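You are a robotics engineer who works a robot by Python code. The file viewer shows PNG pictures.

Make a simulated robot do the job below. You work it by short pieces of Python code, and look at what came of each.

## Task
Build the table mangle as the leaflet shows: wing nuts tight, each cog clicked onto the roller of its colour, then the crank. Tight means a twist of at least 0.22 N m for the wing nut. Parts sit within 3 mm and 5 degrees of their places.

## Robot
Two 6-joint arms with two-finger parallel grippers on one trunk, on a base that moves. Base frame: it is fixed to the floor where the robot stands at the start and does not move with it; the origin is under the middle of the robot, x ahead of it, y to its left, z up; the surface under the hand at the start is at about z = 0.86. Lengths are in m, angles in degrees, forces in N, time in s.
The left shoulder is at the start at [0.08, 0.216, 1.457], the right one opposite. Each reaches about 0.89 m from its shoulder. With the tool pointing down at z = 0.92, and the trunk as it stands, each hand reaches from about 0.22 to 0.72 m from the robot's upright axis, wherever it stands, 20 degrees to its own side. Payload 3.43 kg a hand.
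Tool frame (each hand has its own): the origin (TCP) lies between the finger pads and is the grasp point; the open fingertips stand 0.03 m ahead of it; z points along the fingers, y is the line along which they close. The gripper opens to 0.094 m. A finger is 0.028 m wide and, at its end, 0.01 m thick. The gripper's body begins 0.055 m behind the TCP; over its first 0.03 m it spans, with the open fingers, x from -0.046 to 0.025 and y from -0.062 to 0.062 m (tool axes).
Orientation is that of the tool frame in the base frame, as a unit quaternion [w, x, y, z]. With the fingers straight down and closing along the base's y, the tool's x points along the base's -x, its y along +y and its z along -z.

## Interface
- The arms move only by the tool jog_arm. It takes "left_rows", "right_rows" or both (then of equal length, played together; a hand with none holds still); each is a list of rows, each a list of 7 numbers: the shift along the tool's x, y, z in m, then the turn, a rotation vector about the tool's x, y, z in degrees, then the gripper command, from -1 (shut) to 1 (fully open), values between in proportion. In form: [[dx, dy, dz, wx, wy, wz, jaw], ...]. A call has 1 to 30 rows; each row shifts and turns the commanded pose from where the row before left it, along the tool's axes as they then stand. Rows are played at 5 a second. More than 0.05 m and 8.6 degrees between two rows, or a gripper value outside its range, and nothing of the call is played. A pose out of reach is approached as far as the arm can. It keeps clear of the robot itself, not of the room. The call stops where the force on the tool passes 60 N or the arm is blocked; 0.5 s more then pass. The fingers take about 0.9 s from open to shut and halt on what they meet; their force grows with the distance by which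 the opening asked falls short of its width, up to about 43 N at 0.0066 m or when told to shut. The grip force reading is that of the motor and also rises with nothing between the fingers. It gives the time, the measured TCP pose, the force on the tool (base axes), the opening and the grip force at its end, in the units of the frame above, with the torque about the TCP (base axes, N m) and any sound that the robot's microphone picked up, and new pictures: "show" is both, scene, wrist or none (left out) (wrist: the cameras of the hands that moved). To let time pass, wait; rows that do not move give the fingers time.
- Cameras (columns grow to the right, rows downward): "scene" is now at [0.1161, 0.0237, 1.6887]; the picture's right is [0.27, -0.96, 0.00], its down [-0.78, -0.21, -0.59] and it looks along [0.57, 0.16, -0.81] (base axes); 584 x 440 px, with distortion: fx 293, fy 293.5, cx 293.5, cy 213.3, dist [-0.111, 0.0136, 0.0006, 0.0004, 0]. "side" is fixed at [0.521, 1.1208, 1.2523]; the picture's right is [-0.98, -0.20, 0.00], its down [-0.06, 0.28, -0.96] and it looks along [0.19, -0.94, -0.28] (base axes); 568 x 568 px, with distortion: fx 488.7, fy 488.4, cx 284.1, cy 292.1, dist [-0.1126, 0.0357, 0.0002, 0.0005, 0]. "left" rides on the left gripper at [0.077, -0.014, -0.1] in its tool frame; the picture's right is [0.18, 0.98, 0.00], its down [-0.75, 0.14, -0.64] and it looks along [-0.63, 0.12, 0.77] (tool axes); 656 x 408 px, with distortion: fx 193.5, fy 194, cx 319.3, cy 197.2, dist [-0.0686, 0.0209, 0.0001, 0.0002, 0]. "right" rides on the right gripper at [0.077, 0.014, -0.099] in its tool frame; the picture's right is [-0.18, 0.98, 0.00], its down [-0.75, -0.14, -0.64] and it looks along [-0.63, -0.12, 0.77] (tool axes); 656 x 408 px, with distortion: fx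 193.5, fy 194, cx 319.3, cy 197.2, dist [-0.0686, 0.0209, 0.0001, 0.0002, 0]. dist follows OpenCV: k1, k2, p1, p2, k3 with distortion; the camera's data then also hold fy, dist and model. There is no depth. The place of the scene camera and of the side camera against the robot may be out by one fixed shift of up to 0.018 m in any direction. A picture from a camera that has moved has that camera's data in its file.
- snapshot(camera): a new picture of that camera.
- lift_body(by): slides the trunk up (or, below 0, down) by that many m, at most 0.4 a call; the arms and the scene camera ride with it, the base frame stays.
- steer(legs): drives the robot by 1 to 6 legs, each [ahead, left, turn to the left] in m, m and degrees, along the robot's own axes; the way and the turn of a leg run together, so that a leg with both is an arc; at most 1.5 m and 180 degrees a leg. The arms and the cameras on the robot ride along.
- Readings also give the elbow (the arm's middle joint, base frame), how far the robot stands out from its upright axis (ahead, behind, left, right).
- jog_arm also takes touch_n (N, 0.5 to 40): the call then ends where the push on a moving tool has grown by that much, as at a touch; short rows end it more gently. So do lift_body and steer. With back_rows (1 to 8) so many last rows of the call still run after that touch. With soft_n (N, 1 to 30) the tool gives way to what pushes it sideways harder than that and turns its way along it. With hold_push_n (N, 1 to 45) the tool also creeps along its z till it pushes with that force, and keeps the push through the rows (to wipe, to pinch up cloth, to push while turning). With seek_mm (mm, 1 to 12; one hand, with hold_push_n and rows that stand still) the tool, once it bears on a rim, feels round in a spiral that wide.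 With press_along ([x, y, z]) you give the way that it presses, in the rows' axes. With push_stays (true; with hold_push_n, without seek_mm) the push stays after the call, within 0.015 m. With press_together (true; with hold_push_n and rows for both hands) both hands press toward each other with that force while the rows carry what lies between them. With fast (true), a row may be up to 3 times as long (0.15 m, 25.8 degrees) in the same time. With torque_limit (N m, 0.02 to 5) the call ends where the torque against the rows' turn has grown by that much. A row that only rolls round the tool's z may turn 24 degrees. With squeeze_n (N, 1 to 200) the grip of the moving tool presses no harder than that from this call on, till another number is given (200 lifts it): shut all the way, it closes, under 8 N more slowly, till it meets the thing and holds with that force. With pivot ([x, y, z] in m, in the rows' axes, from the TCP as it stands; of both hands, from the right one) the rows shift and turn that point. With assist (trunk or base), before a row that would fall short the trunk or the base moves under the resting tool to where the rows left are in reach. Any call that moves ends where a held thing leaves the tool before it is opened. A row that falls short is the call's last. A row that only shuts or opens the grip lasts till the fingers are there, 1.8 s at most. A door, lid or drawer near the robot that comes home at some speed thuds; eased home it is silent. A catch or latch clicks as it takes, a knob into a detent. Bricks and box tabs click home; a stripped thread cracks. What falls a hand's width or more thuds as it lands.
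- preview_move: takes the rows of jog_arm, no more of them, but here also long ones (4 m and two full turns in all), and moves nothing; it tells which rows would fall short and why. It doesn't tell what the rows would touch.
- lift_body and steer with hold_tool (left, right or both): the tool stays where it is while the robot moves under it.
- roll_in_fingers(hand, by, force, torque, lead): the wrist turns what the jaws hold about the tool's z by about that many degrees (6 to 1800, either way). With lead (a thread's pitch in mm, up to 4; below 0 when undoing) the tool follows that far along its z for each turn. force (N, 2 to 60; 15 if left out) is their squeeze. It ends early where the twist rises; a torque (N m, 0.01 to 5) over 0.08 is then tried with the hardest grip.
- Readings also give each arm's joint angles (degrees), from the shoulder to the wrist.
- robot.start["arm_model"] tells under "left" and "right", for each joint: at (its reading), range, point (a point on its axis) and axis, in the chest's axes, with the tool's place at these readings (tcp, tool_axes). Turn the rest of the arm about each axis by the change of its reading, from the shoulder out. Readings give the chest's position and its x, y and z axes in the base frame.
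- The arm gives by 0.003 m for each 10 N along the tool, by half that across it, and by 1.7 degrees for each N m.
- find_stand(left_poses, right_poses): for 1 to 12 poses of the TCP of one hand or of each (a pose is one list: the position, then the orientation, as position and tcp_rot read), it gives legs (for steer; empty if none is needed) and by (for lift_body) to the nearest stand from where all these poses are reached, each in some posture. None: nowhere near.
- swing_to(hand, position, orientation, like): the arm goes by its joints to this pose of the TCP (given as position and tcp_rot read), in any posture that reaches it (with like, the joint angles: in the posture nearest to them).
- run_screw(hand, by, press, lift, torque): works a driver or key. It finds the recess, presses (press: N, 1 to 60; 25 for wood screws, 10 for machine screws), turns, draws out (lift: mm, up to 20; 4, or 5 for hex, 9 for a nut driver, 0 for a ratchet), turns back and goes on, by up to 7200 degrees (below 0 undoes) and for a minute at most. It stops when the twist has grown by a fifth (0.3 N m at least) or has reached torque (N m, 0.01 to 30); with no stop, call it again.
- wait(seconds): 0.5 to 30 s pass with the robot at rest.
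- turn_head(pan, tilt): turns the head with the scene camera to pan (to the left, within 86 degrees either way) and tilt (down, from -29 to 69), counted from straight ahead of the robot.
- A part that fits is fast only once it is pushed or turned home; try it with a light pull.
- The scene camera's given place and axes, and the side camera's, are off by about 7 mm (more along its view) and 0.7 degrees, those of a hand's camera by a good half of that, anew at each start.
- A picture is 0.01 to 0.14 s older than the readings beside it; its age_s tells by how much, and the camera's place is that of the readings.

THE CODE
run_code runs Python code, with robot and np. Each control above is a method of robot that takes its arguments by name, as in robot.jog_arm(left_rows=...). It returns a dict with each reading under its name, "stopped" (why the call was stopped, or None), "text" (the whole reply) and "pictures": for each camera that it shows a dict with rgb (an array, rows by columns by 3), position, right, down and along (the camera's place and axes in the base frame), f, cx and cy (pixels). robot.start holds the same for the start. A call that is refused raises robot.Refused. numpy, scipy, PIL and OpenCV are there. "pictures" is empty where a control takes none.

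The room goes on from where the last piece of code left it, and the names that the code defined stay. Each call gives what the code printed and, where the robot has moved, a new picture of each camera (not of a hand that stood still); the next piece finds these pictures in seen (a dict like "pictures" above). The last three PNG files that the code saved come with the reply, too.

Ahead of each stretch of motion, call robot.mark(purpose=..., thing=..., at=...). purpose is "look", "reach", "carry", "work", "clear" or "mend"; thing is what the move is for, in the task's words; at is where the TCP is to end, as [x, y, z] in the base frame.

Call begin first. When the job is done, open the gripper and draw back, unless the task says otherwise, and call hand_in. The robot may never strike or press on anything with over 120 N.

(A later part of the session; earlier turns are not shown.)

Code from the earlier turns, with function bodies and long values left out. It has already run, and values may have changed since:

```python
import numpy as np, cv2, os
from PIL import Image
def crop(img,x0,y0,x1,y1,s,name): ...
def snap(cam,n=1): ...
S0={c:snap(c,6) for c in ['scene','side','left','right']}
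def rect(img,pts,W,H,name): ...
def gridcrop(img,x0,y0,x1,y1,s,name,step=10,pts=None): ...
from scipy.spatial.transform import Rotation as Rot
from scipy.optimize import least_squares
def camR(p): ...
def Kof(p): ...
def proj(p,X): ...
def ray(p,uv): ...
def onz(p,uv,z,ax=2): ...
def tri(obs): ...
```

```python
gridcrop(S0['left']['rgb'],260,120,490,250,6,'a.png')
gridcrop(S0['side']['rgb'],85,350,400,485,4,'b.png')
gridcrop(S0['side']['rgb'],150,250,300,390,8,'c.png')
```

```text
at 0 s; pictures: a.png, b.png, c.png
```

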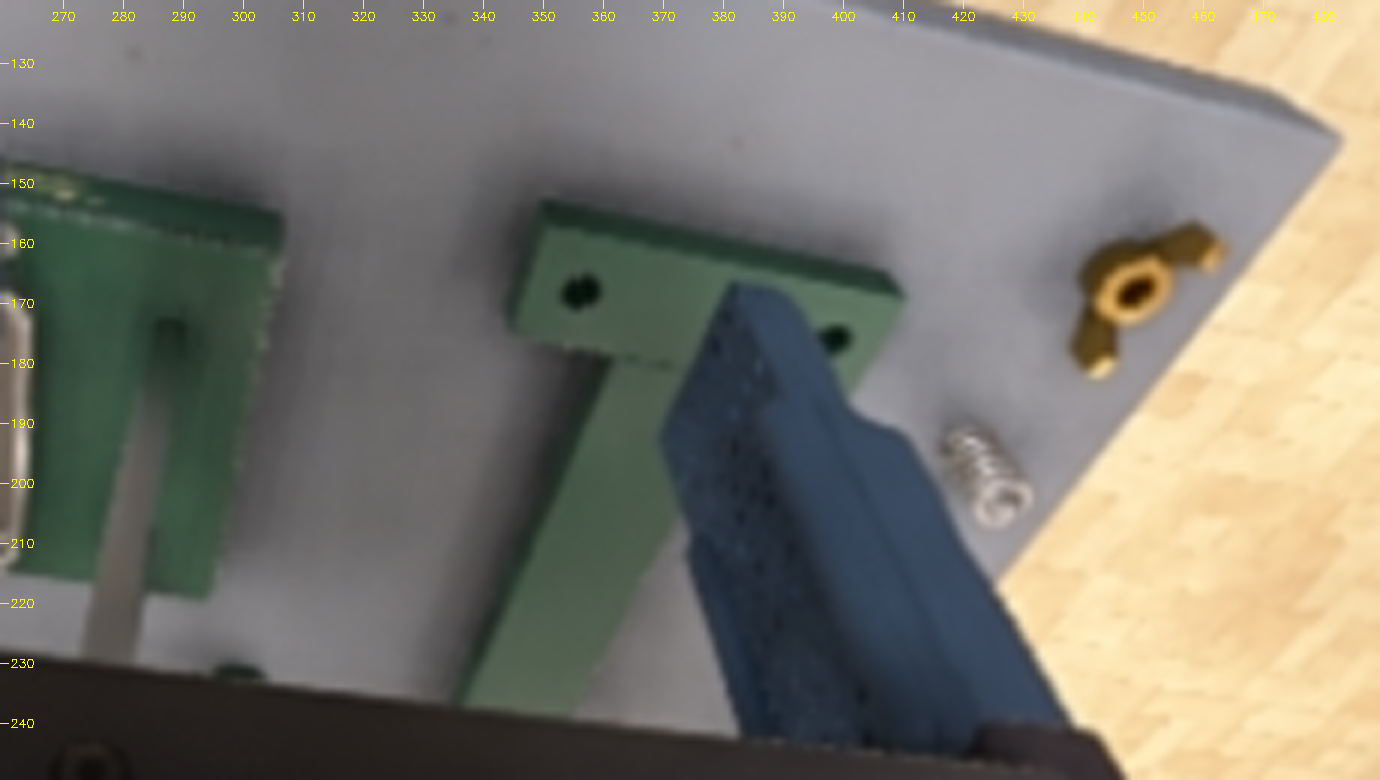

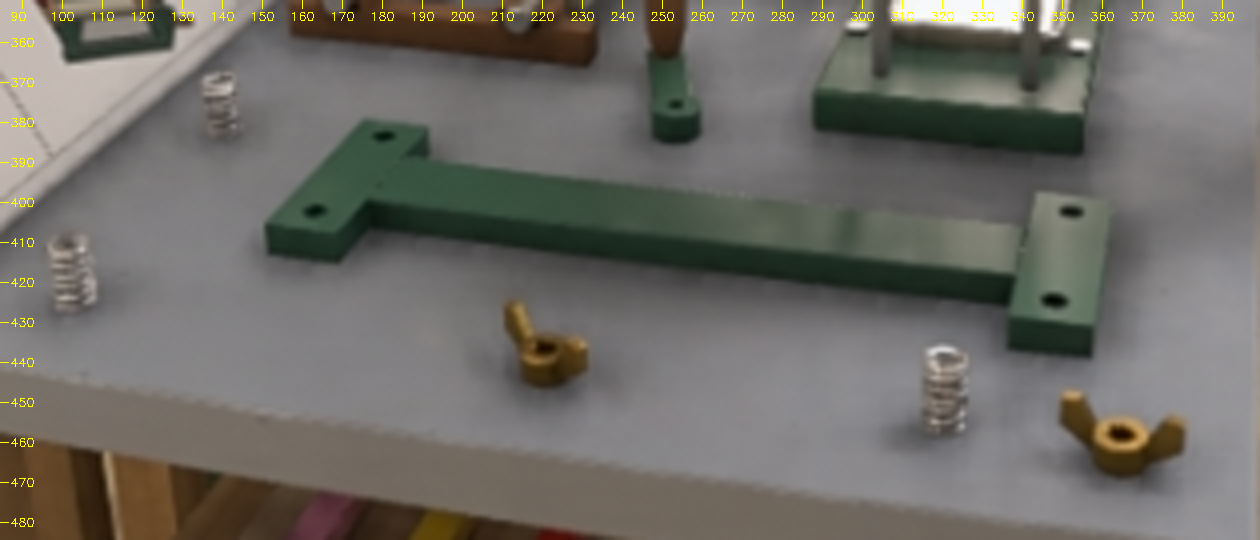

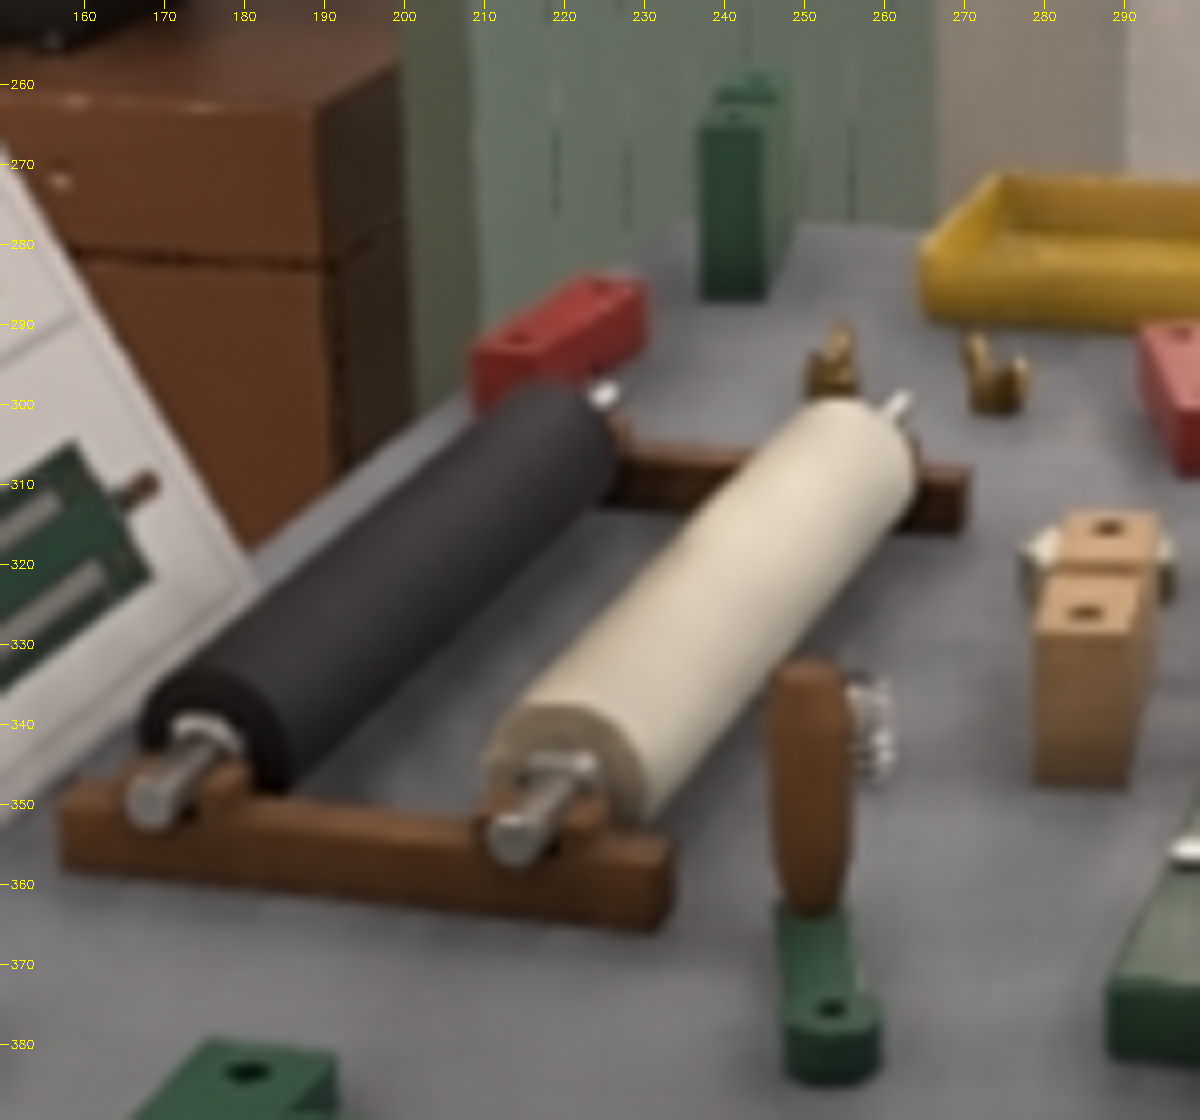

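```python
OBS={
'scene':dict(tbFL=(217.6,166.4),tbFR=(232.5,169.5),scFL=(247.6,210.1),scNL=(236.1,234.2),scNR=(295.7,249.9),scFR=(303.9,224.5),wAl=(277.7,202.5),wAr=(296.7,204.8),crank=(235.1,193.2),wcog=(315.2,210.6),
  tFL=(225.3,174.2),tNL=(215.6,190.4),tFR=(318.9,195.9),tNR=(313.2,214.5),bFL=(234.3,211.9),bNL=(226.5,226.7),bFR=(314.5,232.3),bNR=(309.7,248.9),
  rFl=(361.9,172.2),rFr=(378.6,176.7),gFl=(403.4,178.2),gFr=(421.1,179.7),rNl=(349.4,219.2),gNr=(419.2,256.5)),
'side':dict(tFR=(329.1,233.4),tNR=(358.8,234.2),tFL=(306.1,262.1),tNL=(345.9,267.4),bFL=(304.6,368.5),bNL=(341.9,371.5),bFR=(326.9,314.9),scFL=(298.8,355.8),scNL=(354.4,360.8),scFR=(316.1,319.8),scNR=(362.1,322.2),
  wAl=(285.2,326.1),wAr=(287.9,315.5),wBl=(367.1,291.6),wBr=(371.4,285.1),bcog=(337.5,297.5),rNl=(300.6,298.5),rNr=(297.2,290.9),gNr=(351.8,264.8),crank=(253.4,375.5),
  tbFR=(180.5,383.3),tbFL=(163.3,402),tbNR=(352.3,402.3),tbNL=(348,424.5),nL1=(364.8,457.8),s1=(320.8,438.3),rFl=(214.4,291.6),rFr=(224.6,285.3),gFl=(241.3,264.1),gFr=(244.1,259.6)),
'left':dict(tbNR=(356.3,168),tbNL=(398.7,176),nL1=(448.7,167.8),s1=(426.7,203.3),bNL=(287.8,175.3),scNR=(89.8,129.3),bNR=(62,135.8),bFR=(91.5,178.3),wcog=(133.8,217.8),wAr=(158,229.3),rFr=(77.5,270),rFl=(113,275),rNr=(4.5,211.8)),
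'right':dict(wBr=(284.3,194.9),wBl=(332.1,192.4),bcog=(322,218.5),scNR=(459.1,165.3),scNL=(631.5,140.1),wAl=(501.9,234.1),crank=(585.7,216.7),tbFR=(577.9,247.3),tbFL=(615.9,245.1),bFL=(605.1,185.9),tFR=(538.5,328.9))}
def adj(p,d):
    q=dict(p); R=camR(p); R2=R@Rot.from_rotvec(d[3:6]).as_matrix()
    q['position']=np.array(p['position'])+R@d[:3]; q['right'],q['down'],q['along']=R2.T; return q
cams=['scene','side','left','right']
names=sorted({n for c in OBS for n in OBS[c]})
X0={n:tri([(S0[c],OBS[c][n]) for c in cams if n in OBS[c]])[0] for n in names}
def res(x):
    r=[]
    for i,c in enumerate(cams):
        d=x[6*i:6*i+6]; q=adj(S0[c],d)
        for n,uv in OBS[c].items():
            j=names.index(n); w=1/0.8 if n[0] in 'tb' and n[1] in 'FN' else 1/0.35
            r+=list((proj(q,x[24+3*j:27+3*j])[0]-uv)*w)
        sp,sr=(0.012,0.6) if i<2 else (0.003,0.3)
        r+=list(d[:3]/sp)+list(d[3:]/np.radians(sr))
    return np.array(r)
x0=np.r_[np.zeros(24),np.concatenate([X0[n] for n in names])]
sol=least_squares(res,x0,loss='soft_l1',x_scale=0.01)
D={c:sol.x[6*i:6*i+6] for i,c in enumerate(cams)}
for c in cams: print(c,D[c][:3]*1000,np.degrees(D[c][3:]))
XX={n:sol.x[24+3*j:27+3*j] for j,n in enumerate(names)}
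C0={c:adj(S0[c],D[c]) for c in cams}
for n in names: print(n,XX[n],[ (c,np.round(proj(C0[c],XX[n])[0]-OBS[c][n],1).tolist()) for c in cams if n in OBS[c]])
```

```text
scene [-5.6011 -0.112  13.4467] [-0.292   0.417   0.1629]
side [-2.6132 15.9696 -3.3253] [-0.0406  0.2891  0.0846]
left [ 0.3718 -2.2317 -1.2886] [-0.0177  0.2169 -0.1656]
right [-0.4044  3.4663  0.3255] [-0.0273  0.0164  0.755 ]
bFL [0.638  0.3734 0.8752] [('scene', [0.3, 0.3]), ('side', [-0.2, 0.0]), ('right', [0.1, -0.0])]
bFR [0.6313 0.0928 0.8779] [('scene', [0.3, -0.6]), ('side', [0.2, -0.2]), ('left', [0.1, -0.2])]
bNL [0.5743 0.3763 0.8775] [('scene', [0.0, 0.1]), ('side', [-0.4, -0.4]), ('left', [0.2, -0.4])]
bNR [0.5676 0.0945 0.8772] [('scene', [0.1, -0.5]), ('left', [0.0, -0.2])]
bcog [ 0.6231 -0.0696  0.87  ] [('side', [-0.1, -0.1]), ('right', [0.0, -0.1])]
crank [0.7199 0.4061 0.87  ] [('scene', [-0.2, 0.2]), ('side', [-0.1, -0.1]), ('right', [-0.0, -0.1])]
gFl [ 0.9057 -0.1683  0.9217] [('scene', [0.0, -0.1]), ('side', [0.0, 0.0])]
gFr [ 0.916  -0.2321  0.9206] [('scene', [-0.0, 0.2]), ('side', [-0.1, -0.1])]
gNr [ 0.599  -0.2284  0.9204] [('scene', [-0.0, 0.2]), ('side', [-0.1, -0.1])]
nL1 [0.5251 0.5995 0.8673] [('side', [-0.1, -0.1]), ('left', [0.1, -0.1])]
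rFl [ 0.9367 -0.0207  0.8807] [('scene', [-0.4, -0.4]), ('side', [-0.1, 0.3]), ('left', [-0.4, -0.1])]
rFr [ 0.9305 -0.0917  0.8794] [('scene', [1.3, 0.3]), ('side', [0.5, -0.1]), ('left', [0.4, 0.4])]
rNl [ 0.7084 -0.0083  0.8803] [('scene', [0.0, -0.1]), ('side', [0.1, 0.1])]
rNr [ 0.7278 -0.0703  0.8811] [('side', [0.0, 0.0]), ('left', [-0.0, 0.0])]
s1 [0.5822 0.59   0.8828] [('side', [0.0, 0.0]), ('left', [-0.0, 0.0])]
scFL [0.6549 0.332  0.8795] [('scene', [-0.0, 0.1]), ('side', [-0.0, -0.0])]
scFR [0.6503 0.1334 0.8784] [('scene', [0.1, -0.3]), ('side', [0.1, 0.1])]
scNL [0.5551 0.3354 0.8799] [('scene', [-0.2, -0.2]), ('side', [0.1, -0.0]), ('right', [-0.0, 0.0])]
scNR [0.5508 0.1348 0.8797] [('scene', [0.2, -0.2]), ('side', [0.2, 0.4]), ('left', [-0.0, -0.0]), ('right', [0.1, 0.1])]
tFL [0.638  0.3714 1.0616] [('scene', [-0.0, 0.2]), ('side', [-0.1, -0.1])]
tFR [0.6261 0.1328 1.0516] [('scene', [-14.7, 0.3]), ('side', [0.3, 8.3]), ('right', [-0.2, 0.7])]
tNL [0.5742 0.3751 1.0571] [('scene', [-0.2, 1.0]), ('side', [-0.3, -0.2])]
tNR [0.5672 0.0942 1.0622] [('scene', [0.2, -0.8]), ('side', [0.4, 0.3])]
tbFL [0.8305 0.5231 0.8702] [('scene', [0.1, -0.1]), ('side', [-0.0, -0.0]), ('right', [0.0, -0.1])]
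tbFR [0.8288 0.4598 0.8702] [('scene', [0.0, 0.1]), ('side', [0.0, 0.1]), ('right', [0.0, 0.1])]
tbNL [0.5511 0.5315 0.871 ] [('side', [0.2, 0.1]), ('left', [-0.1, 0.3])]
tbNR [0.5498 0.4674 0.8709] [('side', [-0.0, -0.0]), ('left', [0.0, -0.0])]
wAl [0.699  0.2367 0.8985] [('scene', [0.2, 0.1]), ('side', [-0.1, -0.1]), ('right', [0.1, -0.1])]
wAr [0.7058 0.1732 0.8985] [('scene', [-0.1, 0.2]), ('side', [-0.1, -0.1]), ('left', [-0.0, -0.0])]
wBl [ 0.548  -0.0421  0.8978] [('side', [-0.0, -0.0]), ('right', [0.0, -0.0])]
wBr [ 0.5394 -0.1067  0.8974] [('side', [-0.1, -0.1]), ('right', [0.0, -0.1])]
wcog [0.7191 0.1105 0.8715] [('scene', [0.0, 0.0]), ('left', [0.0, 0.0])]
at 0 s; pictures: none, as the robot has not moved
```

```python
OBS['right']['tNR']=OBS['right'].pop('tFR'); OBS['left'].pop('rFr')
x0=np.r_[np.zeros(24),np.concatenate([XX[n] for n in names])]
x0[24+3*names.index('tFR'):27+3*names.index('tFR')]=[0.631,0.093,1.06]
sol=least_squares(res,x0,loss='soft_l1',x_scale=0.01)
D={c:sol.x[6*i:6*i+6] for i,c in enumerate(cams)}
for c in cams: print(c,D[c][:3]*1000,np.degrees(D[c][3:]))
XX={n:sol.x[24+3*j:27+3*j] for j,n in enumerate(names)}
C0={c:adj(S0[c],D[c]) for c in cams}
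for n in names: print(n,XX[n])
sc,sd=C0['scene'],C0['side']
ZT=0.859
print('table corners',onz(sc,(148.5,235.5),ZT),onz(sc,(421,309),ZT),onz(sc,(426,186),ZT),onz(sd,(399,489),ZT))
print('nuts',onz(sc,(366.3,195.1),ZT+.009),onz(sc,(364.2,206.9),ZT+.009),onz(sd,(220.8,436.3),ZT+.009))
print('springs',onz(sd,(101.5,410),ZT+.024),onz(sd,(139.3,369.3),ZT+.024),onz(sc,(278.5,192.7),ZT+.024))
print('leaflet',onz(sc,(215,145.5),ZT),onz(sc,(312.5,164.5),ZT),tri([(sc,(326,84.5)),(sd,(114,206.5))]))
print('tray',[onz(sc,p,ZT+.025) for p in [(391.5,199),(426,206.5),(425,243)]])
for z in (0.1,0.2,0.25,0.3): print('base front',z,onz(sc,(300,381),z),onz(sc,(275,381),z), onz(sd,(457,510),z))
gridcrop(S0['scene']['rgb'],160,240,440,440,4,'a.png',20)
gridcrop(S0['side']['rgb'],300,0,568,568,2,'b.png',20)
```

```text
scene [-1.0179  0.8926 13.5792] [-0.2529  0.1867  0.1095]
side [-3.3133 15.6509 -3.584 ] [ 0.0021  0.3844 -0.0314]
left [ 0.4933 -1.8716 -2.4312] [ 0.1163  0.0516 -0.1387]
right [-0.1806  2.7487  1.0082] [-0.1805  0.078   0.7144]
bFL [0.6372 0.3723 0.8758]
bFR [0.6301 0.0916 0.8791]
bNL [0.5735 0.3754 0.8782]
bNR [0.5663 0.0933 0.8784]
bcog [ 0.6215 -0.0687  0.8719]
crank [0.7191 0.4055 0.8706]
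gFl [ 0.904  -0.1677  0.923 ]
gFr [ 0.9142 -0.2311  0.9222]
gNr [ 0.5978 -0.2282  0.9224]
nL1 [0.5245 0.5986 0.8678]
rFl [ 0.9351 -0.0218  0.8818]
rFr [ 0.9283 -0.086   0.8817]
rNl [ 0.7071 -0.0088  0.8817]
rNr [ 0.7269 -0.073   0.8819]
s1 [0.5816 0.589  0.8832]
scFL [0.6541 0.331  0.8802]
scFR [0.6493 0.1325 0.8795]
scNL [0.5542 0.3338 0.8805]
scNR [0.5496 0.1338 0.881 ]
tFL [0.6376 0.37   1.0623]
tFR [0.6302 0.0914 1.0628]
tNL [0.5738 0.3735 1.0579]
tNR [0.5659 0.0933 1.0633]
tbFL [0.8296 0.5229 0.8707]
tbFR [0.8279 0.4596 0.8708]
tbNL [0.5504 0.5307 0.8716]
tbNR [0.549  0.4666 0.8717]
wAl [0.6979 0.2361 0.8993]
wAr [0.7047 0.172  0.8994]
wBl [ 0.5466 -0.0415  0.8997]
wBr [ 0.5379 -0.1053  0.8996]
wcog [0.7174 0.1096 0.8729]
table corners [0.4804 0.6274 0.859 ] [ 0.4664 -0.2605  0.859 ] [ 0.9535 -0.2716  0.859 ] [0.4819 0.6409 0.859 ]
nuts [ 0.8381 -0.0527  0.868 ] [ 0.7825 -0.0518  0.868 ] [0.7165 0.5885 0.868 ]
springs [0.8962 0.5851 0.883 ] [0.9061 0.4489 0.883 ] [0.7532 0.2512 0.883 ]
leaflet [0.9512 0.5932 0.859 ] [0.9462 0.1709 0.859 ] (array([1.0913, 0.1681, 1.1206]), array([ 0.0068,  0.2   , -0.0662, -0.1048]))
tray [array([ 0.8303, -0.1401,  0.884 ]), array([ 0.8295, -0.2619,  0.884 ]), array([ 0.6772, -0.2589,  0.884 ])]
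base front 0.1 [0.2742 0.0328 0.1   ] [0.2423 0.1492 0.1   ] [ 0.2107 -0.2586  0.1   ]
base front 0.2 [0.2646 0.0324 0.2   ] [0.2347 0.1415 0.2   ] [ 0.2381 -0.1367  0.2   ]
base front 0.25 [0.2598 0.0322 0.25  ] [0.2309 0.1376 0.25  ] [ 0.2518 -0.0757  0.25  ]
base front 0.3 [0.255 0.032 0.3  ] [0.2271 0.1337 0.3   ] [ 0.2655 -0.0148  0.3   ]
at 0 s; pictures: a.png, b.png
```

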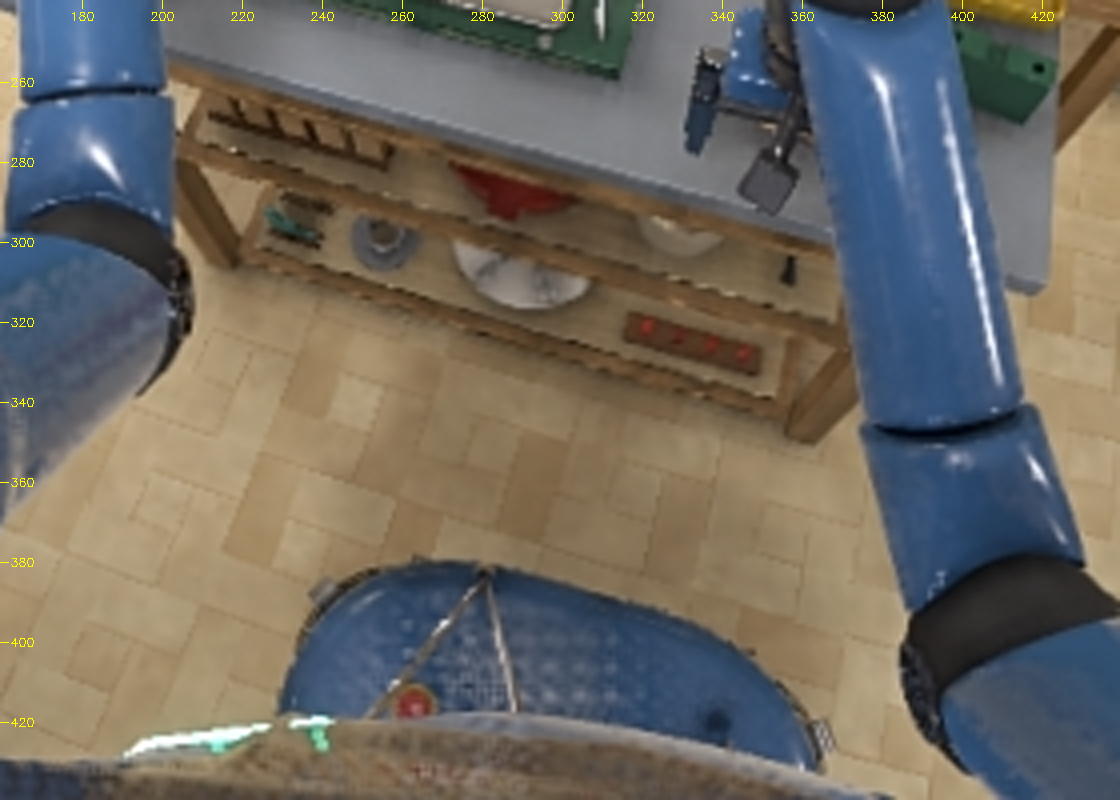

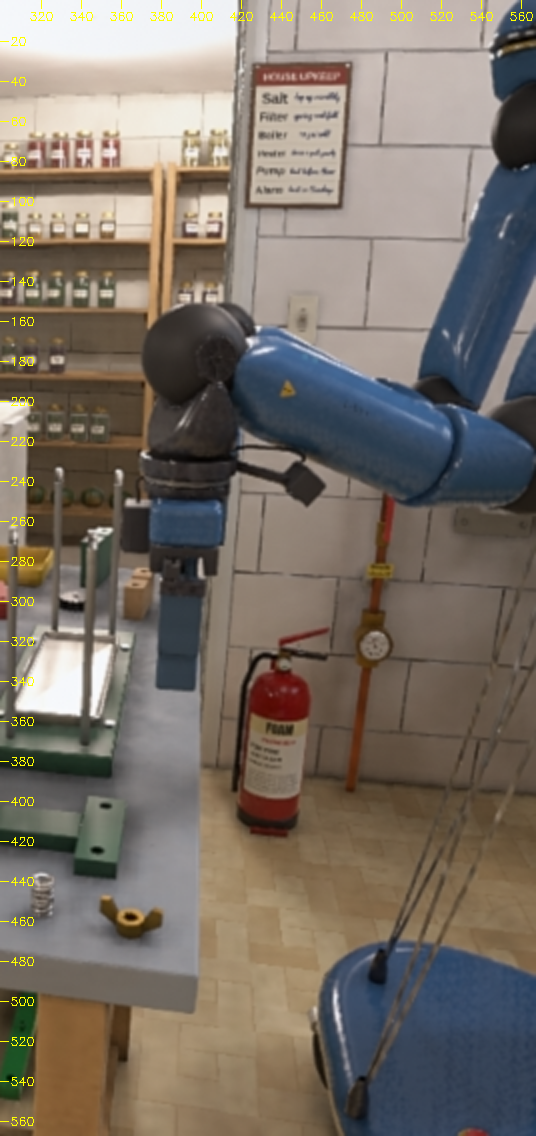

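```python
print('legs',onz(sc,(218,306),0),onz(sc,(361,350),0))
AM=robot.start['arm_model']
def q2R(q): return Rot.from_quat([q[1],q[2],q[3],q[0]]).as_matrix()
def R2q(R):
    q=Rot.from_matrix(R).as_quat(); return [float(q[3]),float(q[0]),float(q[1]),float(q[2])]
def rv(v): return Rot.from_rotvec(np.radians(v)).as_matrix()
def rotm(a,t):
    K=np.array([[0,-a[2],a[1]],[a[2],0,-a[0]],[-a[1],a[0],0]]); return np.eye(3)+np.sin(t)*K+(1-np.cos(t))*K@K
MD={}
for h in AM:
    m=AM[h]; ax=np.array(m['axis'],float)
    for i in range(7):
        n=np.linalg.norm(ax[i]); ax[i]=ax[i]/n if n>0 else 0
    MD[h]=dict(at=np.array(m['at']),rng=np.array(m['range']),pt=np.array(m['point']),ax=ax,tcp=np.array(m['tcp']),R=np.array(m['tool_axes']).T)
def fk(h,q):
    m=MD[h]; R=np.eye(3); t=np.zeros(3); pts=[]; axs=[]
    for i in range(7):
        pts.append(R@m['pt'][i]+t); axs.append(R@m['ax'][i])
        if i==2: continue
        Ri=rotm(m['ax'][i],np.radians(q[i]-m['at'][i])); ti=m['pt'][i]-Ri@m['pt'][i]
        t=R@ti+t; R=R@Ri
    return R@m['tcp']+t,R@m['R'],np.array(pts),np.array(axs)
IDX=[0,1,3,4,5,6]
def ik1(h,p,R,q0,it=60):
    q=np.array(q0,float)
    for k in range(it):
        pp,RR,pts,axs=fk(h,q)
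        e=np.r_[p-pp,Rot.from_matrix(R@RR.T).as_rotvec()*0.3]
        if np.linalg.norm(e)<1e-5: return q,0.
        J=np.array([np.r_[np.cross(axs[i],pp-pts[i]),axs[i]*0.3] for i in IDX]).T
        dq=np.linalg.solve(J.T@J+1e-5*np.eye(6),J.T@e); s=np.abs(dq).max()
        if s>0.3: dq*=0.3/s
        q[IDX]+=np.degrees(dq)
    return q,np.linalg.norm(e)
def tochest(p,R,st):  # st=(x,y,heading,chest z)
    Rb=rv([0,0,st[2]]); return Rb.T@(np.array(p)-[st[0],st[1],st[3]]),Rb.T@R
def margin(h,q):
    r=MD[h]['rng']; return np.minimum(q-r[:,0],r[:,1]-q)[IDX].min()
def wrap(a): return (a+180)%360-180
def ikall(h,p,R,st):
    pc,Rc=tochest(p,R,st); out=[]
    W=pc-0.205*Rc[:,2]-MD[h]['pt'][1]
    if np.linalg.norm(W)>0.683: return []
    yaw=np.degrees(np.arctan2(W[1],W[0]))*(1 if h=='left' else -1)
    for j5,j6 in [(0,-80),(90,-60),(-90,-60)]:
        q,e=ik1(h,pc,Rc,[yaw,30,0,80,j5,j6,0])
        if e<1e-3 and q[3]>0:
            q=wrap(q); q2=q.copy(); q2[4]=wrap(q[4]+180); q2[5]=-q[5]; q2[6]=wrap(q[6]+180)
            return [q,q2]
    return out
def Rtool(az,el,cam_up=False,roll=0):
    # az: heading of the approach, el: degrees below level (90 = straight down); camera on the low/near side unless cam_up
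    R=rv([0,0,az])@rv([0,-(90-el),0])@np.diag([-1.,1,-1])
    return R@rv([0,0,(180 if cam_up else 0)+roll])
print(Rtool(0,90),Rtool(0,0))
print(ikall('left',[0.5025,0.4036,0.9993],Rtool(0,90),(0,0,0,1.457)))
for h in ['left','right']:
    q=[10,40,0,60,30,-50,20]; print(fk(h,q)[0])
    print(fk(h,[0,0,0,90,0,0,0])[2])
```

```text
legs [0.5395 0.594  0.    ] [ 0.5155 -0.2478  0.    ]
[[-1.  0.  0.]
 [ 0.  1.  0.]
 [ 0.  0. -1.]] [[-0.  0.  1.]
 [ 0.  1.  0.]
 [-1.  0. -0.]]
[array([  23.9896,   18.9302,    0.    ,   91.7971,    0.0006, -110.7401,  -23.9794]), array([  23.9896,   18.9302,    0.    ,   91.7971, -179.9994,  110.7401,  156.0206])]
[ 0.8161  0.2656 -0.3457]
[[ 0.0797  0.2155  0.1021]
 [ 0.0797  0.2155  0.0002]
 [ 0.0798  0.2155 -0.1085]
 [ 0.1168  0.2156 -0.3621]
 [ 0.2184  0.2156 -0.3991]
 [ 0.4343  0.2156 -0.3991]
 [ 0.5043  0.2155 -0.3991]]
[ 0.8161 -0.2658 -0.3459]
[[ 0.0797 -0.2157  0.1021]
 [ 0.0797 -0.2157  0.0002]
 [ 0.0797 -0.2157 -0.1085]
 [ 0.1168 -0.2157 -0.3623]
 [ 0.2183 -0.2157 -0.3992]
 [ 0.4343 -0.2157 -0.3992]
 [ 0.5043 -0.2157 -0.3992]]
at 0 s; pictures: none, as the robot has not moved
```

```python
rc,lc=C0['right'],C0['left']
cs=[onz(rc,p,0.8997) for p in [(273.2,188.0),(341.4,184.6),(341.2,198.4),(276,201.7)]]
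print(cs,[np.linalg.norm(cs[i]-cs[(i+1)%4]) for i in range(4)])
print('bottom edge', onz(rc,(277.8,170.5),cs[0][0],0), onz(rc,(338.5,168),cs[1][0],0))
print('white shaft L',tri([(sd,(213.2,354.2)),(sc,(254.3,175.7))]),'R',tri([(sd,(262,299.5)),(sc,(344.6,196)),(lc,(97.5,243))]))
print('black shaft L',tri([(sd,(167.5,349.8)),(sc,(263,159.7))]),'R',tri([(sd,(224.7,298.3)),(sc,(345,177.3))]))
print('crank handle top',tri([(sd,(250.3,332.8)),(sc,(250.8,182.5)),(rc,(571,249))]))
print('cam in side',proj(sd,lc['position']), proj(sd,[[0.5025,0.4036+.047,0.9693],[0.5025+.046,0.4036,1.0543],[0.5025+.046,0.4036,1.0693],[0.5025,0.4036,1.2043]]))
gridcrop(S0['side']['rgb'],345,140,505,350,6,'a.png',10,np.r_[proj(sd,lc['position']),proj(sd,[[0.5025,0.4036+.047,0.9693],[0.5025+.046,0.4036,1.0543],[0.5025+.046,0.4036,1.0693],[0.5025,0.4036,1.2043]])])
gridcrop(S0['right']['rgb'],500,290,560,345,16,'b.png',5)
```

```text
[array([ 0.5238, -0.116 ,  0.8997]), array([ 0.5362, -0.0278,  0.8997]), array([ 0.5594, -0.0309,  0.8997]), array([ 0.5472, -0.1203,  0.8997])] [np.float64(0.08905803616612051), np.float64(0.02342101982977832), np.float64(0.0902664606086132), np.float64(0.023839835456198846)]
bottom edge [ 0.5238 -0.1166  0.857 ] [ 0.5362 -0.028   0.859 ]
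white shaft L (array([0.8055, 0.3614, 0.8831]), array([-0.2116, -0.1907, -0.1263,  0.5701])) R (array([0.7968, 0.0189, 0.8838]), array([ 0.6555, -0.7305,  0.9882,  0.778 ,  0.7941,  0.4416]))
black shaft L (array([0.8958, 0.358 , 0.882 ]), array([-0.167 , -0.1669, -0.0813,  0.4862])) R (array([0.8885, 0.0356, 0.8842]), array([ 0.0411,  0.0407,  0.0157, -0.0851]))
crank handle top (array([0.7381, 0.3465, 0.9218]), array([ 0.5857,  1.0486, -0.3663,  0.6774, -0.1355,  1.4986]))
cam in side [[448.2647 246.4032]] [[387.9236 340.6253]
 [360.6607 274.8603]
 [361.1089 265.2371]
 [397.4633 174.8102]]
at 0 s; pictures: a.png, b.png
```

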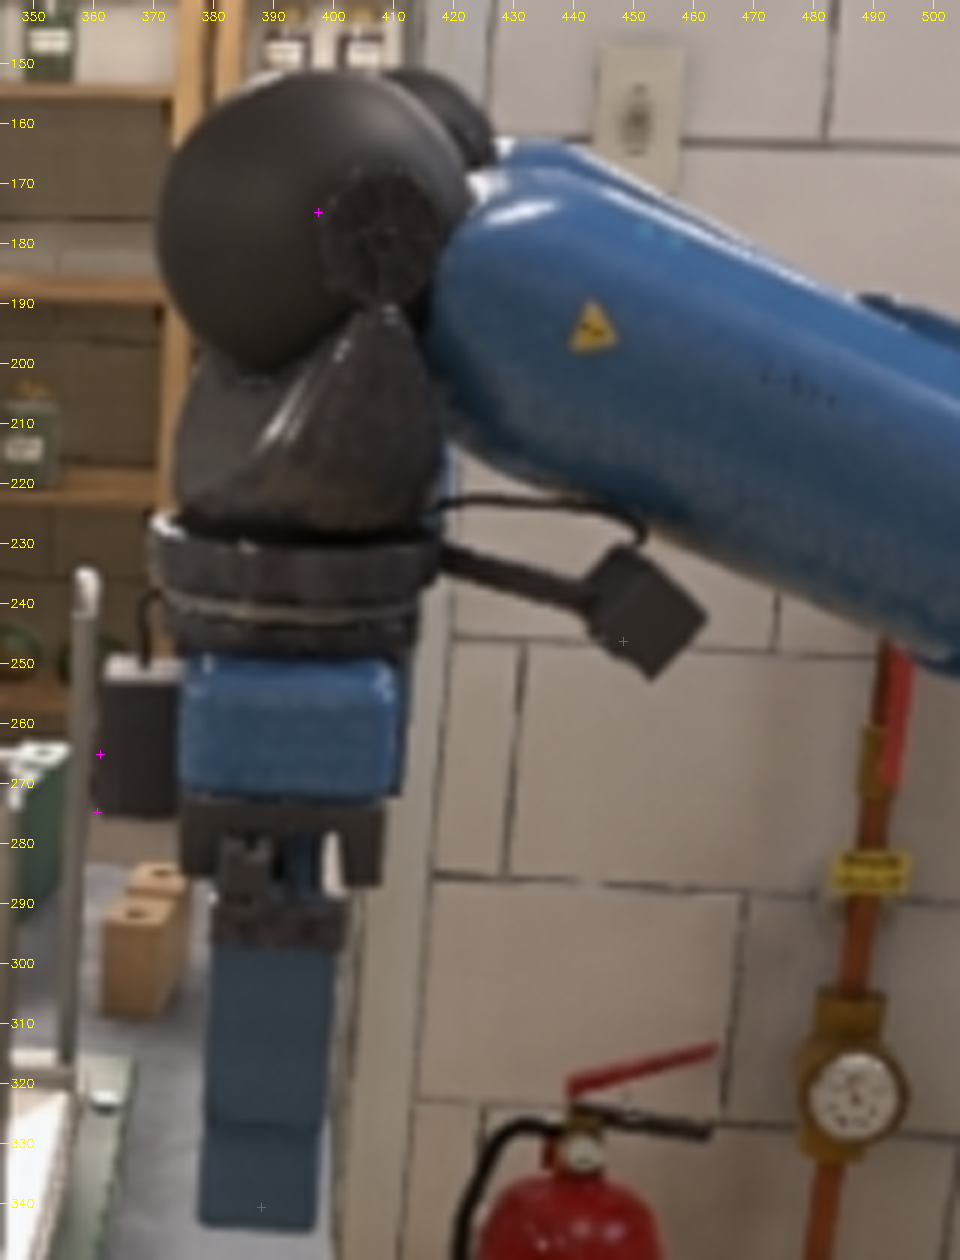

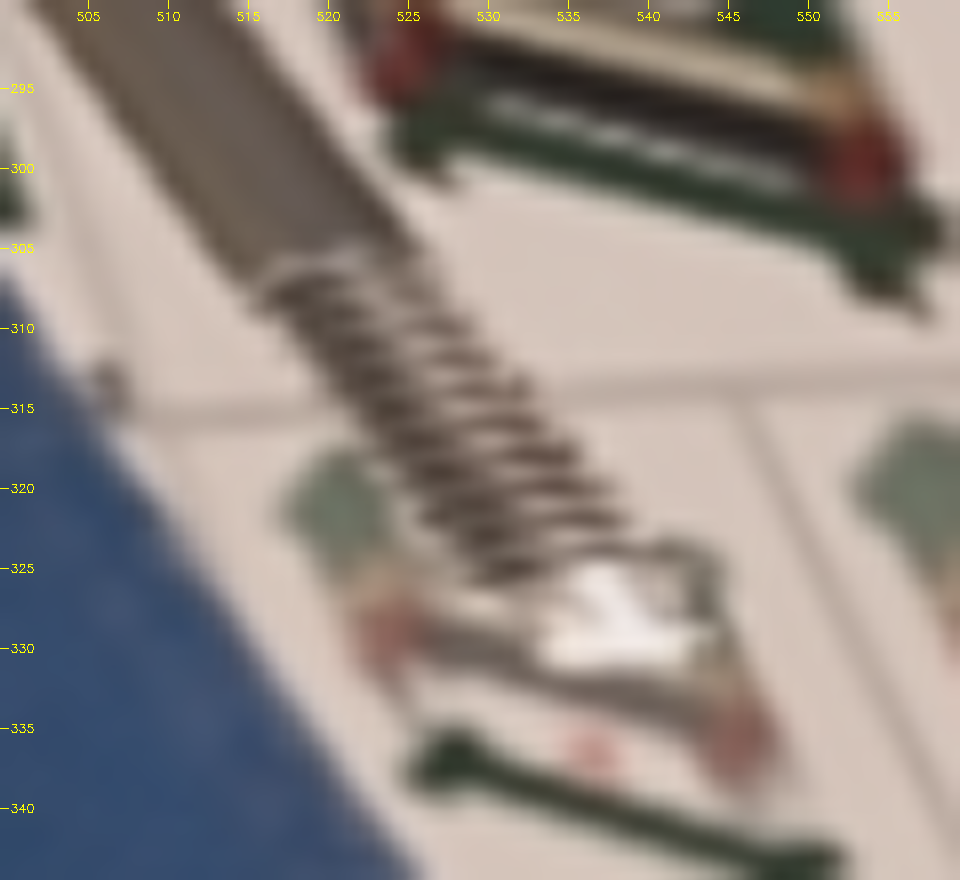

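```python
def yawof(a,b): # heading of the normal of the line from left point a to right point b
    d=np.array(a[:2])-np.array(b[:2]); return np.degrees(np.arctan2(d[1],d[0]))-90
def hv(az): return np.array([np.cos(np.radians(az)),np.sin(np.radians(az)),0])
gNl=onz(sc,(398.9,248.3),0.9224); XX['gNl']=gNl
BL={k:((XX[k+'l']+XX[k+'r'])/2,yawof(XX[k+'l'],XX[k+'r'])) for k in ['gN','gF','wA','wB','rN','rF']}
print(BL)
RR_=(XX['tNR']+XX['tFR'])/2; RL_=(XX['tNL']+XX['tFL'])/2
def best(h,p,R,xy,zs=np.arange(1.51,1.19,-0.04)):
    out=[]
    for z in zs:
        s=ikall(h,p,R,(xy[0],xy[1],xy[2],z))
        if s:
            m=max(s,key=lambda q:margin(h,q) if q[5]<0 else -999)
            if margin(h,m)>4 and m[3]>18: out.append(round(float(z),2))
    return (max(out),min(out)) if out else None
def keyposes():
    K={}
    for k,zz in [('gN',0.925),('gF',0.925),('wB',0.90),('rN',0.892),('rF',0.892)]:
        c,az=BL[k]; p=c-0.012*hv(az); p[2]=zz; K[k]=('right',p,Rtool(az,45))
    for n,c in [('R',RR_),('L',RL_)]:
        for zz in (1.135,0.94):
            p=c-0.012*hv(88.5); p[2]=zz; K[n+str(zz)]=('right',p,Rtool(88.5,45))
    return K
K=keyposes()
for xy in [(0.1,0.0,0),(0.1,0.1,0),(0.15,0.1,0),(0.1,0.2,0),(0.15,0.2,0)]:
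    print(xy,{k:best(*v,xy) for k,v in K.items()})
```

```text
{'gN': (array([ 0.6045, -0.1977,  0.9224]), np.float64(-12.380659986754111)), 'gF': (array([ 0.9091, -0.1994,  0.9226]), np.float64(9.127918229759985)), 'wA': (array([0.7013, 0.2041, 0.8993]), np.float64(6.096614572239659)), 'wB': (array([ 0.5422, -0.0734,  0.8996]), np.float64(-7.736313959779423)), 'rN': (array([ 0.717 , -0.0409,  0.8818]), np.float64(17.11608567504561)), 'rF': (array([ 0.9317, -0.0539,  0.8818]), np.float64(-6.076037627512619))}
(0.1, 0.0, 0) {'gN': (1.51, 1.19), 'gF': (1.43, 1.19), 'wB': (1.51, 1.19), 'rN': (1.51, 1.19), 'rF': (1.31, 1.19), 'R1.135': (1.51, 1.39), 'R0.94': (1.51, 1.19), 'L1.135': (1.51, 1.19), 'L0.94': (1.39, 1.19)}
(0.1, 0.1, 0) {'gN': (1.51, 1.19), 'gF': (1.39, 1.19), 'wB': (1.51, 1.27), 'rN': (1.51, 1.19), 'rF': (1.35, 1.19), 'R1.135': (1.51, 1.47), 'R0.94': (1.51, 1.27), 'L1.135': (1.51, 1.19), 'L0.94': (1.47, 1.19)}
(0.15, 0.1, 0) {'gN': (1.51, 1.27), 'gF': (1.47, 1.19), 'wB': (1.51, 1.31), 'rN': (1.51, 1.19), 'rF': (1.43, 1.19), 'R1.135': (1.51, 1.47), 'R0.94': (1.51, 1.27), 'L1.135': (1.51, 1.23), 'L0.94': (1.51, 1.19)}
(0.1, 0.2, 0) {'gN': (1.51, 1.19), 'gF': (1.35, 1.19), 'wB': (1.51, 1.27), 'rN': (1.51, 1.19), 'rF': (1.35, 1.19), 'R1.135': None, 'R0.94': (1.51, 1.35), 'L1.135': (1.51, 1.31), 'L0.94': (1.51, 1.19)}
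(0.15, 0.2, 0) {'gN': (1.51, 1.19), 'gF': (1.43, 1.19), 'wB': (1.51, 1.31), 'rN': (1.51, 1.19), 'rF': (1.43, 1.19), 'R1.135': None, 'R0.94': (1.51, 1.35), 'L1.135': (1.51, 1.35), 'L0.94': (1.51, 1.19)}
at 0 s; pictures: none, as the robot has not moved
```

```python
ZT=0.859
def boxpts(c,half,az,step=0.005):
    g=[np.linspace(-h,h,max(2,int(2*h/step)+1)) for h in half]
    P=np.array(np.meshgrid(*g)).reshape(3,-1).T
    P=P[(np.abs(np.abs(P)-half)<1e-9).any(1)]
    return P@rv([0,0,az]).T+c
def cylpts(a,b,r,step=0.005):
    a,b=np.array(a,float),np.array(b,float); L=np.linalg.norm(b-a); d=(b-a)/L
    u=np.cross(d,[1,0,0] if abs(d[0])<0.9 else [0,1,0]); u/=np.linalg.norm(u); v=np.cross(d,u)
    n=max(8,int(2*np.pi*r/step)); t=np.linspace(0,2*np.pi,n,endpoint=False)
    return np.concatenate([a+d*s+r*(np.outer(np.cos(t),u)+np.outer(np.sin(t),v)) for s in np.linspace(0,L,max(2,int(L/step)+1))])
OB={}
for k in ['NR','FR','NL','FL']:
    p=XX['t'+k]; OB['rod'+k]=cylpts([p[0],p[1],0.877],[p[0],p[1],1.063],0.004)
MC=(RR_+RL_)/2; MAZ=-1.5
OB['base']=boxpts([MC[0],MC[1],0.872],[0.058,0.165,0.013],MAZ,0.01)
for k,hh in [('gN',.063),('gF',.063),('wA',.04),('wB',.04),('rN',.022),('rF',.022)]:
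    c,az=BL[k]; OB[k]=boxpts([c[0],c[1],ZT+hh/2],[0.012,0.045,hh/2],az)
OB['wroll']=np.r_[cylpts([0.804,0.335,0.884],[0.798,0.09,0.884],0.019),cylpts([0.8055,0.362,0.884],[0.797,0.019,0.884],0.005)]
OB['broll']=np.r_[cylpts([0.895,0.335,0.884],[0.890,0.09,0.884],0.019),cylpts([0.896,0.36,0.884],[0.8885,0.035,0.884],0.005)]
OB['rack']=np.r_[boxpts([0.848,0.348,0.871],[0.072,0.006,0.012],-1.5),boxpts([0.842,0.068,0.871],[0.072,0.006,0.012],-1.5)]
OB['tray']=boxpts([0.753,-0.2,0.872],[0.078,0.062,0.013],0,0.01)
OB['bar']=np.r_[boxpts([0.689,0.495,0.865],[0.152,0.016,0.006],-1.6),boxpts([0.55,0.499,0.865],[0.012,0.045,0.006],-1.6),boxpts([0.829,0.491,0.865],[0.012,0.045,0.006],-1.6)]
OB['crank']=np.r_[cylpts([0.738,0.346,0.86],[0.738,0.346,0.923],0.008),cylpts([0.719,0.4055,0.866],[0.738,0.346,0.866],0.008)]
SP={'S1':[0.5816,0.589],'S2':[0.8962,0.5851],'S3':[0.9061,0.4489],'S4':[0.7532,0.2512]}
NU={'L1':[0.5245,0.5986],'L2':[0.7165,0.5885],'R1':[0.7825,-0.0518],'R2':[0.8381,-0.0527]}
for k,p in SP.items(): OB[k]=cylpts(p+[ZT],p+[ZT+.024],0.007)
for k,p in NU.items(): OB[k]=cylpts(p+[ZT],p+[ZT+.02],0.018)
OB['wcog']=cylpts([0.7174,0.1096,ZT],[0.7174,0.1096,ZT+.013],0.021); OB['bcog']=cylpts([0.6215,-0.0687,ZT],[0.6215,-0.0687,ZT+.013],0.021)
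OB['leaflet']=np.array([[0.947+0.145*t,y,ZT+0.262*t] for t in np.linspace(0,1,30) for y in np.linspace(0.168,0.595,44)])
def sdbox(P,lo,hi):
    lo,hi=np.array(lo),np.array(hi); q=np.abs(P-(lo+hi)/2)-(hi-lo)/2
    return np.linalg.norm(np.maximum(q,0),axis=1)+np.minimum(q.max(1),0)
def sdcap(P,a,b,r):
    d=b-a; t=np.clip((P-a)@d/(d@d),0,1); return np.linalg.norm(P-a-np.outer(t,d),axis=1)-r
def handboxes(w):
    B={}
    for s,n in ((1,'f+'),(-1,'f-')):
        y=sorted([s*w/2,s*(w/2+0.011)]); B[n]=([-.014,y[0],0.0],[.014,y[1],.03])
        y=sorted([s*w/2,s*(w/2+0.018)]); B[n+'b']=([-.016,y[0],-.055],[.016,y[1],0.0])
    B['rail']=([-.025,-.062,-.085],[.025,.062,-.055]); B['box']=([-.047,-.045,-.12],[.03,.045,-.055])
    return B
def clearance(h,q,st,p,R,w,skip=()):
    Rb=rv([0,0,st[2]]); o=np.array([st[0],st[1],st[3]]); pts=fk(h,q)[2]@Rb.T+o
    cy=0.014 if h=='right' else -0.014
    caps={'wrist':(p-0.135*R[:,2],p-0.205*R[:,2],0.043),'cam':(p+R@[.083,cy,-.11],p+R@[.0831,cy,-.11],0.02),'brk':(p+R@[.03,cy,-.128],p+R@[.07,cy,-.114],0.006),
          'fore':(pts[5]+0.04*(pts[4]-pts[5])/0.216,pts[4],0.05),'elb':(pts[4],pts[3],0.058),'upper':(pts[3],pts[1],0.058)}
    B=handboxes(w); out=[]
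    for k,P in OB.items():
        if k in skip: continue
        Pt=(P-p)@R
        if np.abs(Pt).min(0).max()<0.2:
            for n,(lo,hi) in B.items(): out.append((sdbox(Pt,lo,hi).min(),n,k))
        for n,(a,b,r) in caps.items(): out.append((sdcap(P,a,b,r).min(),n,k))
    for n,(a,b,r) in caps.items():
        for e in (a,b):
            if e[0]>0.47-r: out.append((e[2]-r-ZT,n,'table'))
    for n,(lo,hi) in B.items():
        C=np.array(np.meshgrid(*zip(lo,hi))).reshape(3,-1).T@R.T+p
        if C[:,0].max()>0.47 and 'table' not in skip: out.append((C[:,2].min()-ZT,n,'table'))
    out.sort(); return out
def evalpose(h,p,R,st,w=0.094,skip=(),n=2):
    s=ikall(h,p,R,st)
    if not s: return 'unreach'
    q=min(s,key=lambda q:q[5]); c=clearance(h,q,st,np.array(p),R,w,skip)
    return np.round(q).astype(int).tolist(),round(margin(h,q)),[(round(a*1000),b,cc) for a,b,cc in c[:n]]
K=keyposes()
c,az=BL['wA']; p=c-0.012*hv(az); p[2]=0.90; K['wA']=('left',p,Rtool(az,45))
for zz in (1.115,0.98):
    p=RL_-0.012*hv(88.5); p[2]=zz; K['lL%g'%zz]=('left',p,Rtool(88.5,45))
    p=RR_+0.012*hv(88.5); p[2]=zz; K['lR%g'%zz]=('left',p,Rtool(-91.5,45))
for k,az in (('S2',20),('S3',10)): K[k]=('left',np.r_[SP[k],0.893]-0.011*hv(az),Rtool(az,45))
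K['broll']=('right',np.array([0.885,0.21,0.895]),Rtool(-1.5,45,roll=90))
for st in [(0.17,0.1,0,1.457),(0.18,0.08,0,1.47)]:
    print(st)
    for k,(h,p,R) in K.items(): print('  ',k,evalpose(h,p,R,st,skip=(k,)+(('wroll',) if k=='broll' else ())))
```

```text
(0.17, 0.1, 0, 1.457)
   gN ([14, -23, 0, 113, 1, -44, -2], 34, [(35, 'f+', 'table'), (35, 'f-', 'table')])
   gF ([12, 29, 0, 51, 24, -40, -34], 49, [(35, 'f+', 'table'), (35, 'f-', 'table')])
   wB ([-25, -31, 0, 113, -32, -46, 48], 34, [(10, 'f+', 'table'), (10, 'f-', 'table')])
   rN ([-5, -5, 0, 92, 12, -43, -18], 55, [(0, 'cam', 'wB'), (2, 'f+', 'table')])
   rF ([-8, 39, 0, 28, -25, -25, 34], 26, [(2, 'f+', 'table'), (2, 'f-', 'table')])
   R1.135 ([-8, 7, 0, 123, 48, -111, -54], 4, [(42, 'f+', 'rodNR'), (42, 'f-', 'rodFR')])
   R0.94 ([-8, -1, 0, 96, 44, -87, -79], 28, [(11, 'f+', 'rodNR'), (11, 'f-', 'rodFR')])
   L1.135 ([-43, 26, 0, 95, 30, -87, -38], 28, [(42, 'f-', 'rodFL'), (42, 'f+', 'rodNL')])
   L0.94 ([-43, 21, 0, 67, 36, -58, -56], 57, [(11, 'f-', 'rodFL'), (11, 'f+', 'rodNL')])
   wA ([-23, -5, 0, 93, -27, -50, 40], 54, [(10, 'f+', 'table'), (10, 'f-', 'table')])
   lL1.115 ([-16, 8, 0, 118, -56, -124, 71], -9, [(24, 'f-', 'rodFL'), (24, 'f+', 'rodNL')])
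   lR1.115 ([-11, 7, 0, 119, 48, -109, -57], 6, [(24, 'f+', 'rodFR'), (24, 'f-', 'rodNR')])
   lL0.98 ([-16, 2, 0, 100, -46, -109, 92], 6, [(11, 'f-', 'rodFL'), (11, 'f+', 'rodNL')])
   lR0.98 ([-11, 1, 0, 101, 44, -92, -75], 23, [(11, 'f-', 'rodNR'), (11, 'f+', 'rodFR')])
   S2 unreach
   S3 ([12, 32, 0, 41, 3, -28, -4], 39, [(-24, 'fore', 'rodFL'), (-18, 'fore', 'rodNL')])
   broll unreach
(0.18, 0.08, 0, 1.47)
   gN ([8, -25, 0, 112, -4, -42, 6], 35, [(35, 'f+', 'table'), (35, 'f-', 'table')])
   gF ([10, 27, 0, 53, 22, -38, -32], 51, [(35, 'f+', 'table'), (35, 'f-', 'table')])
   wB ([-33, -31, 0, 110, -38, -49, 59], 35, [(10, 'f+', 'table'), (10, 'f-', 'table')])
   rN ([-9, -6, 0, 90, 9, -40, -13], 57, [(0, 'cam', 'wB'), (2, 'f+', 'table')])
   rF ([-11, 39, 0, 23, -32, -22, 43], 21, [(2, 'f+', 'table'), (2, 'f-', 'table')])
   R1.135 ([-12, 5, 0, 123, 46, -108, -53], 7, [(42, 'f+', 'rodNR'), (42, 'f-', 'rodFR')])
   R0.94 ([-12, -2, 0, 95, 44, -82, -78], 33, [(11, 'f+', 'rodNR'), (11, 'f-', 'rodFR')])
   L1.135 ([-46, 26, 0, 92, 29, -83, -37], 32, [(42, 'f-', 'rodFL'), (42, 'f+', 'rodNL')])
   L0.94 ([-46, 23, 0, 61, 36, -54, -56], 59, [(11, 'f-', 'rodFL'), (11, 'f+', 'rodNL')])
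   wA ([-21, -7, 0, 93, -26, -47, 38], 54, [(10, 'f+', 'table'), (10, 'f-', 'table')])
   lL1.115 ([-13, 5, 0, 119, -54, -121, 71], -6, [(24, 'f-', 'rodFL'), (24, 'f+', 'rodNL')])
   lR1.115 ([-8, 4, 0, 120, 48, -110, -61], 5, [(24, 'f+', 'rodFR'), (24, 'f-', 'rodNR')])
   lL0.98 ([-13, -1, 0, 101, -46, -105, 91], 10, [(11, 'f-', 'rodFL'), (11, 'f+', 'rodNL')])
   lR0.98 ([-8, -2, 0, 102, 45, -93, -79], 22, [(11, 'f-', 'rodNR'), (11, 'f+', 'rodFR')])
   S2 unreach
   S3 ([14, 32, 0, 38, 7, -25, -10], 36, [(-24, 'fore', 'rodFL'), (-10, 'fore', 'rodNL')])
   broll unreach
at 0 s; pictures: none, as the robot has not moved
```

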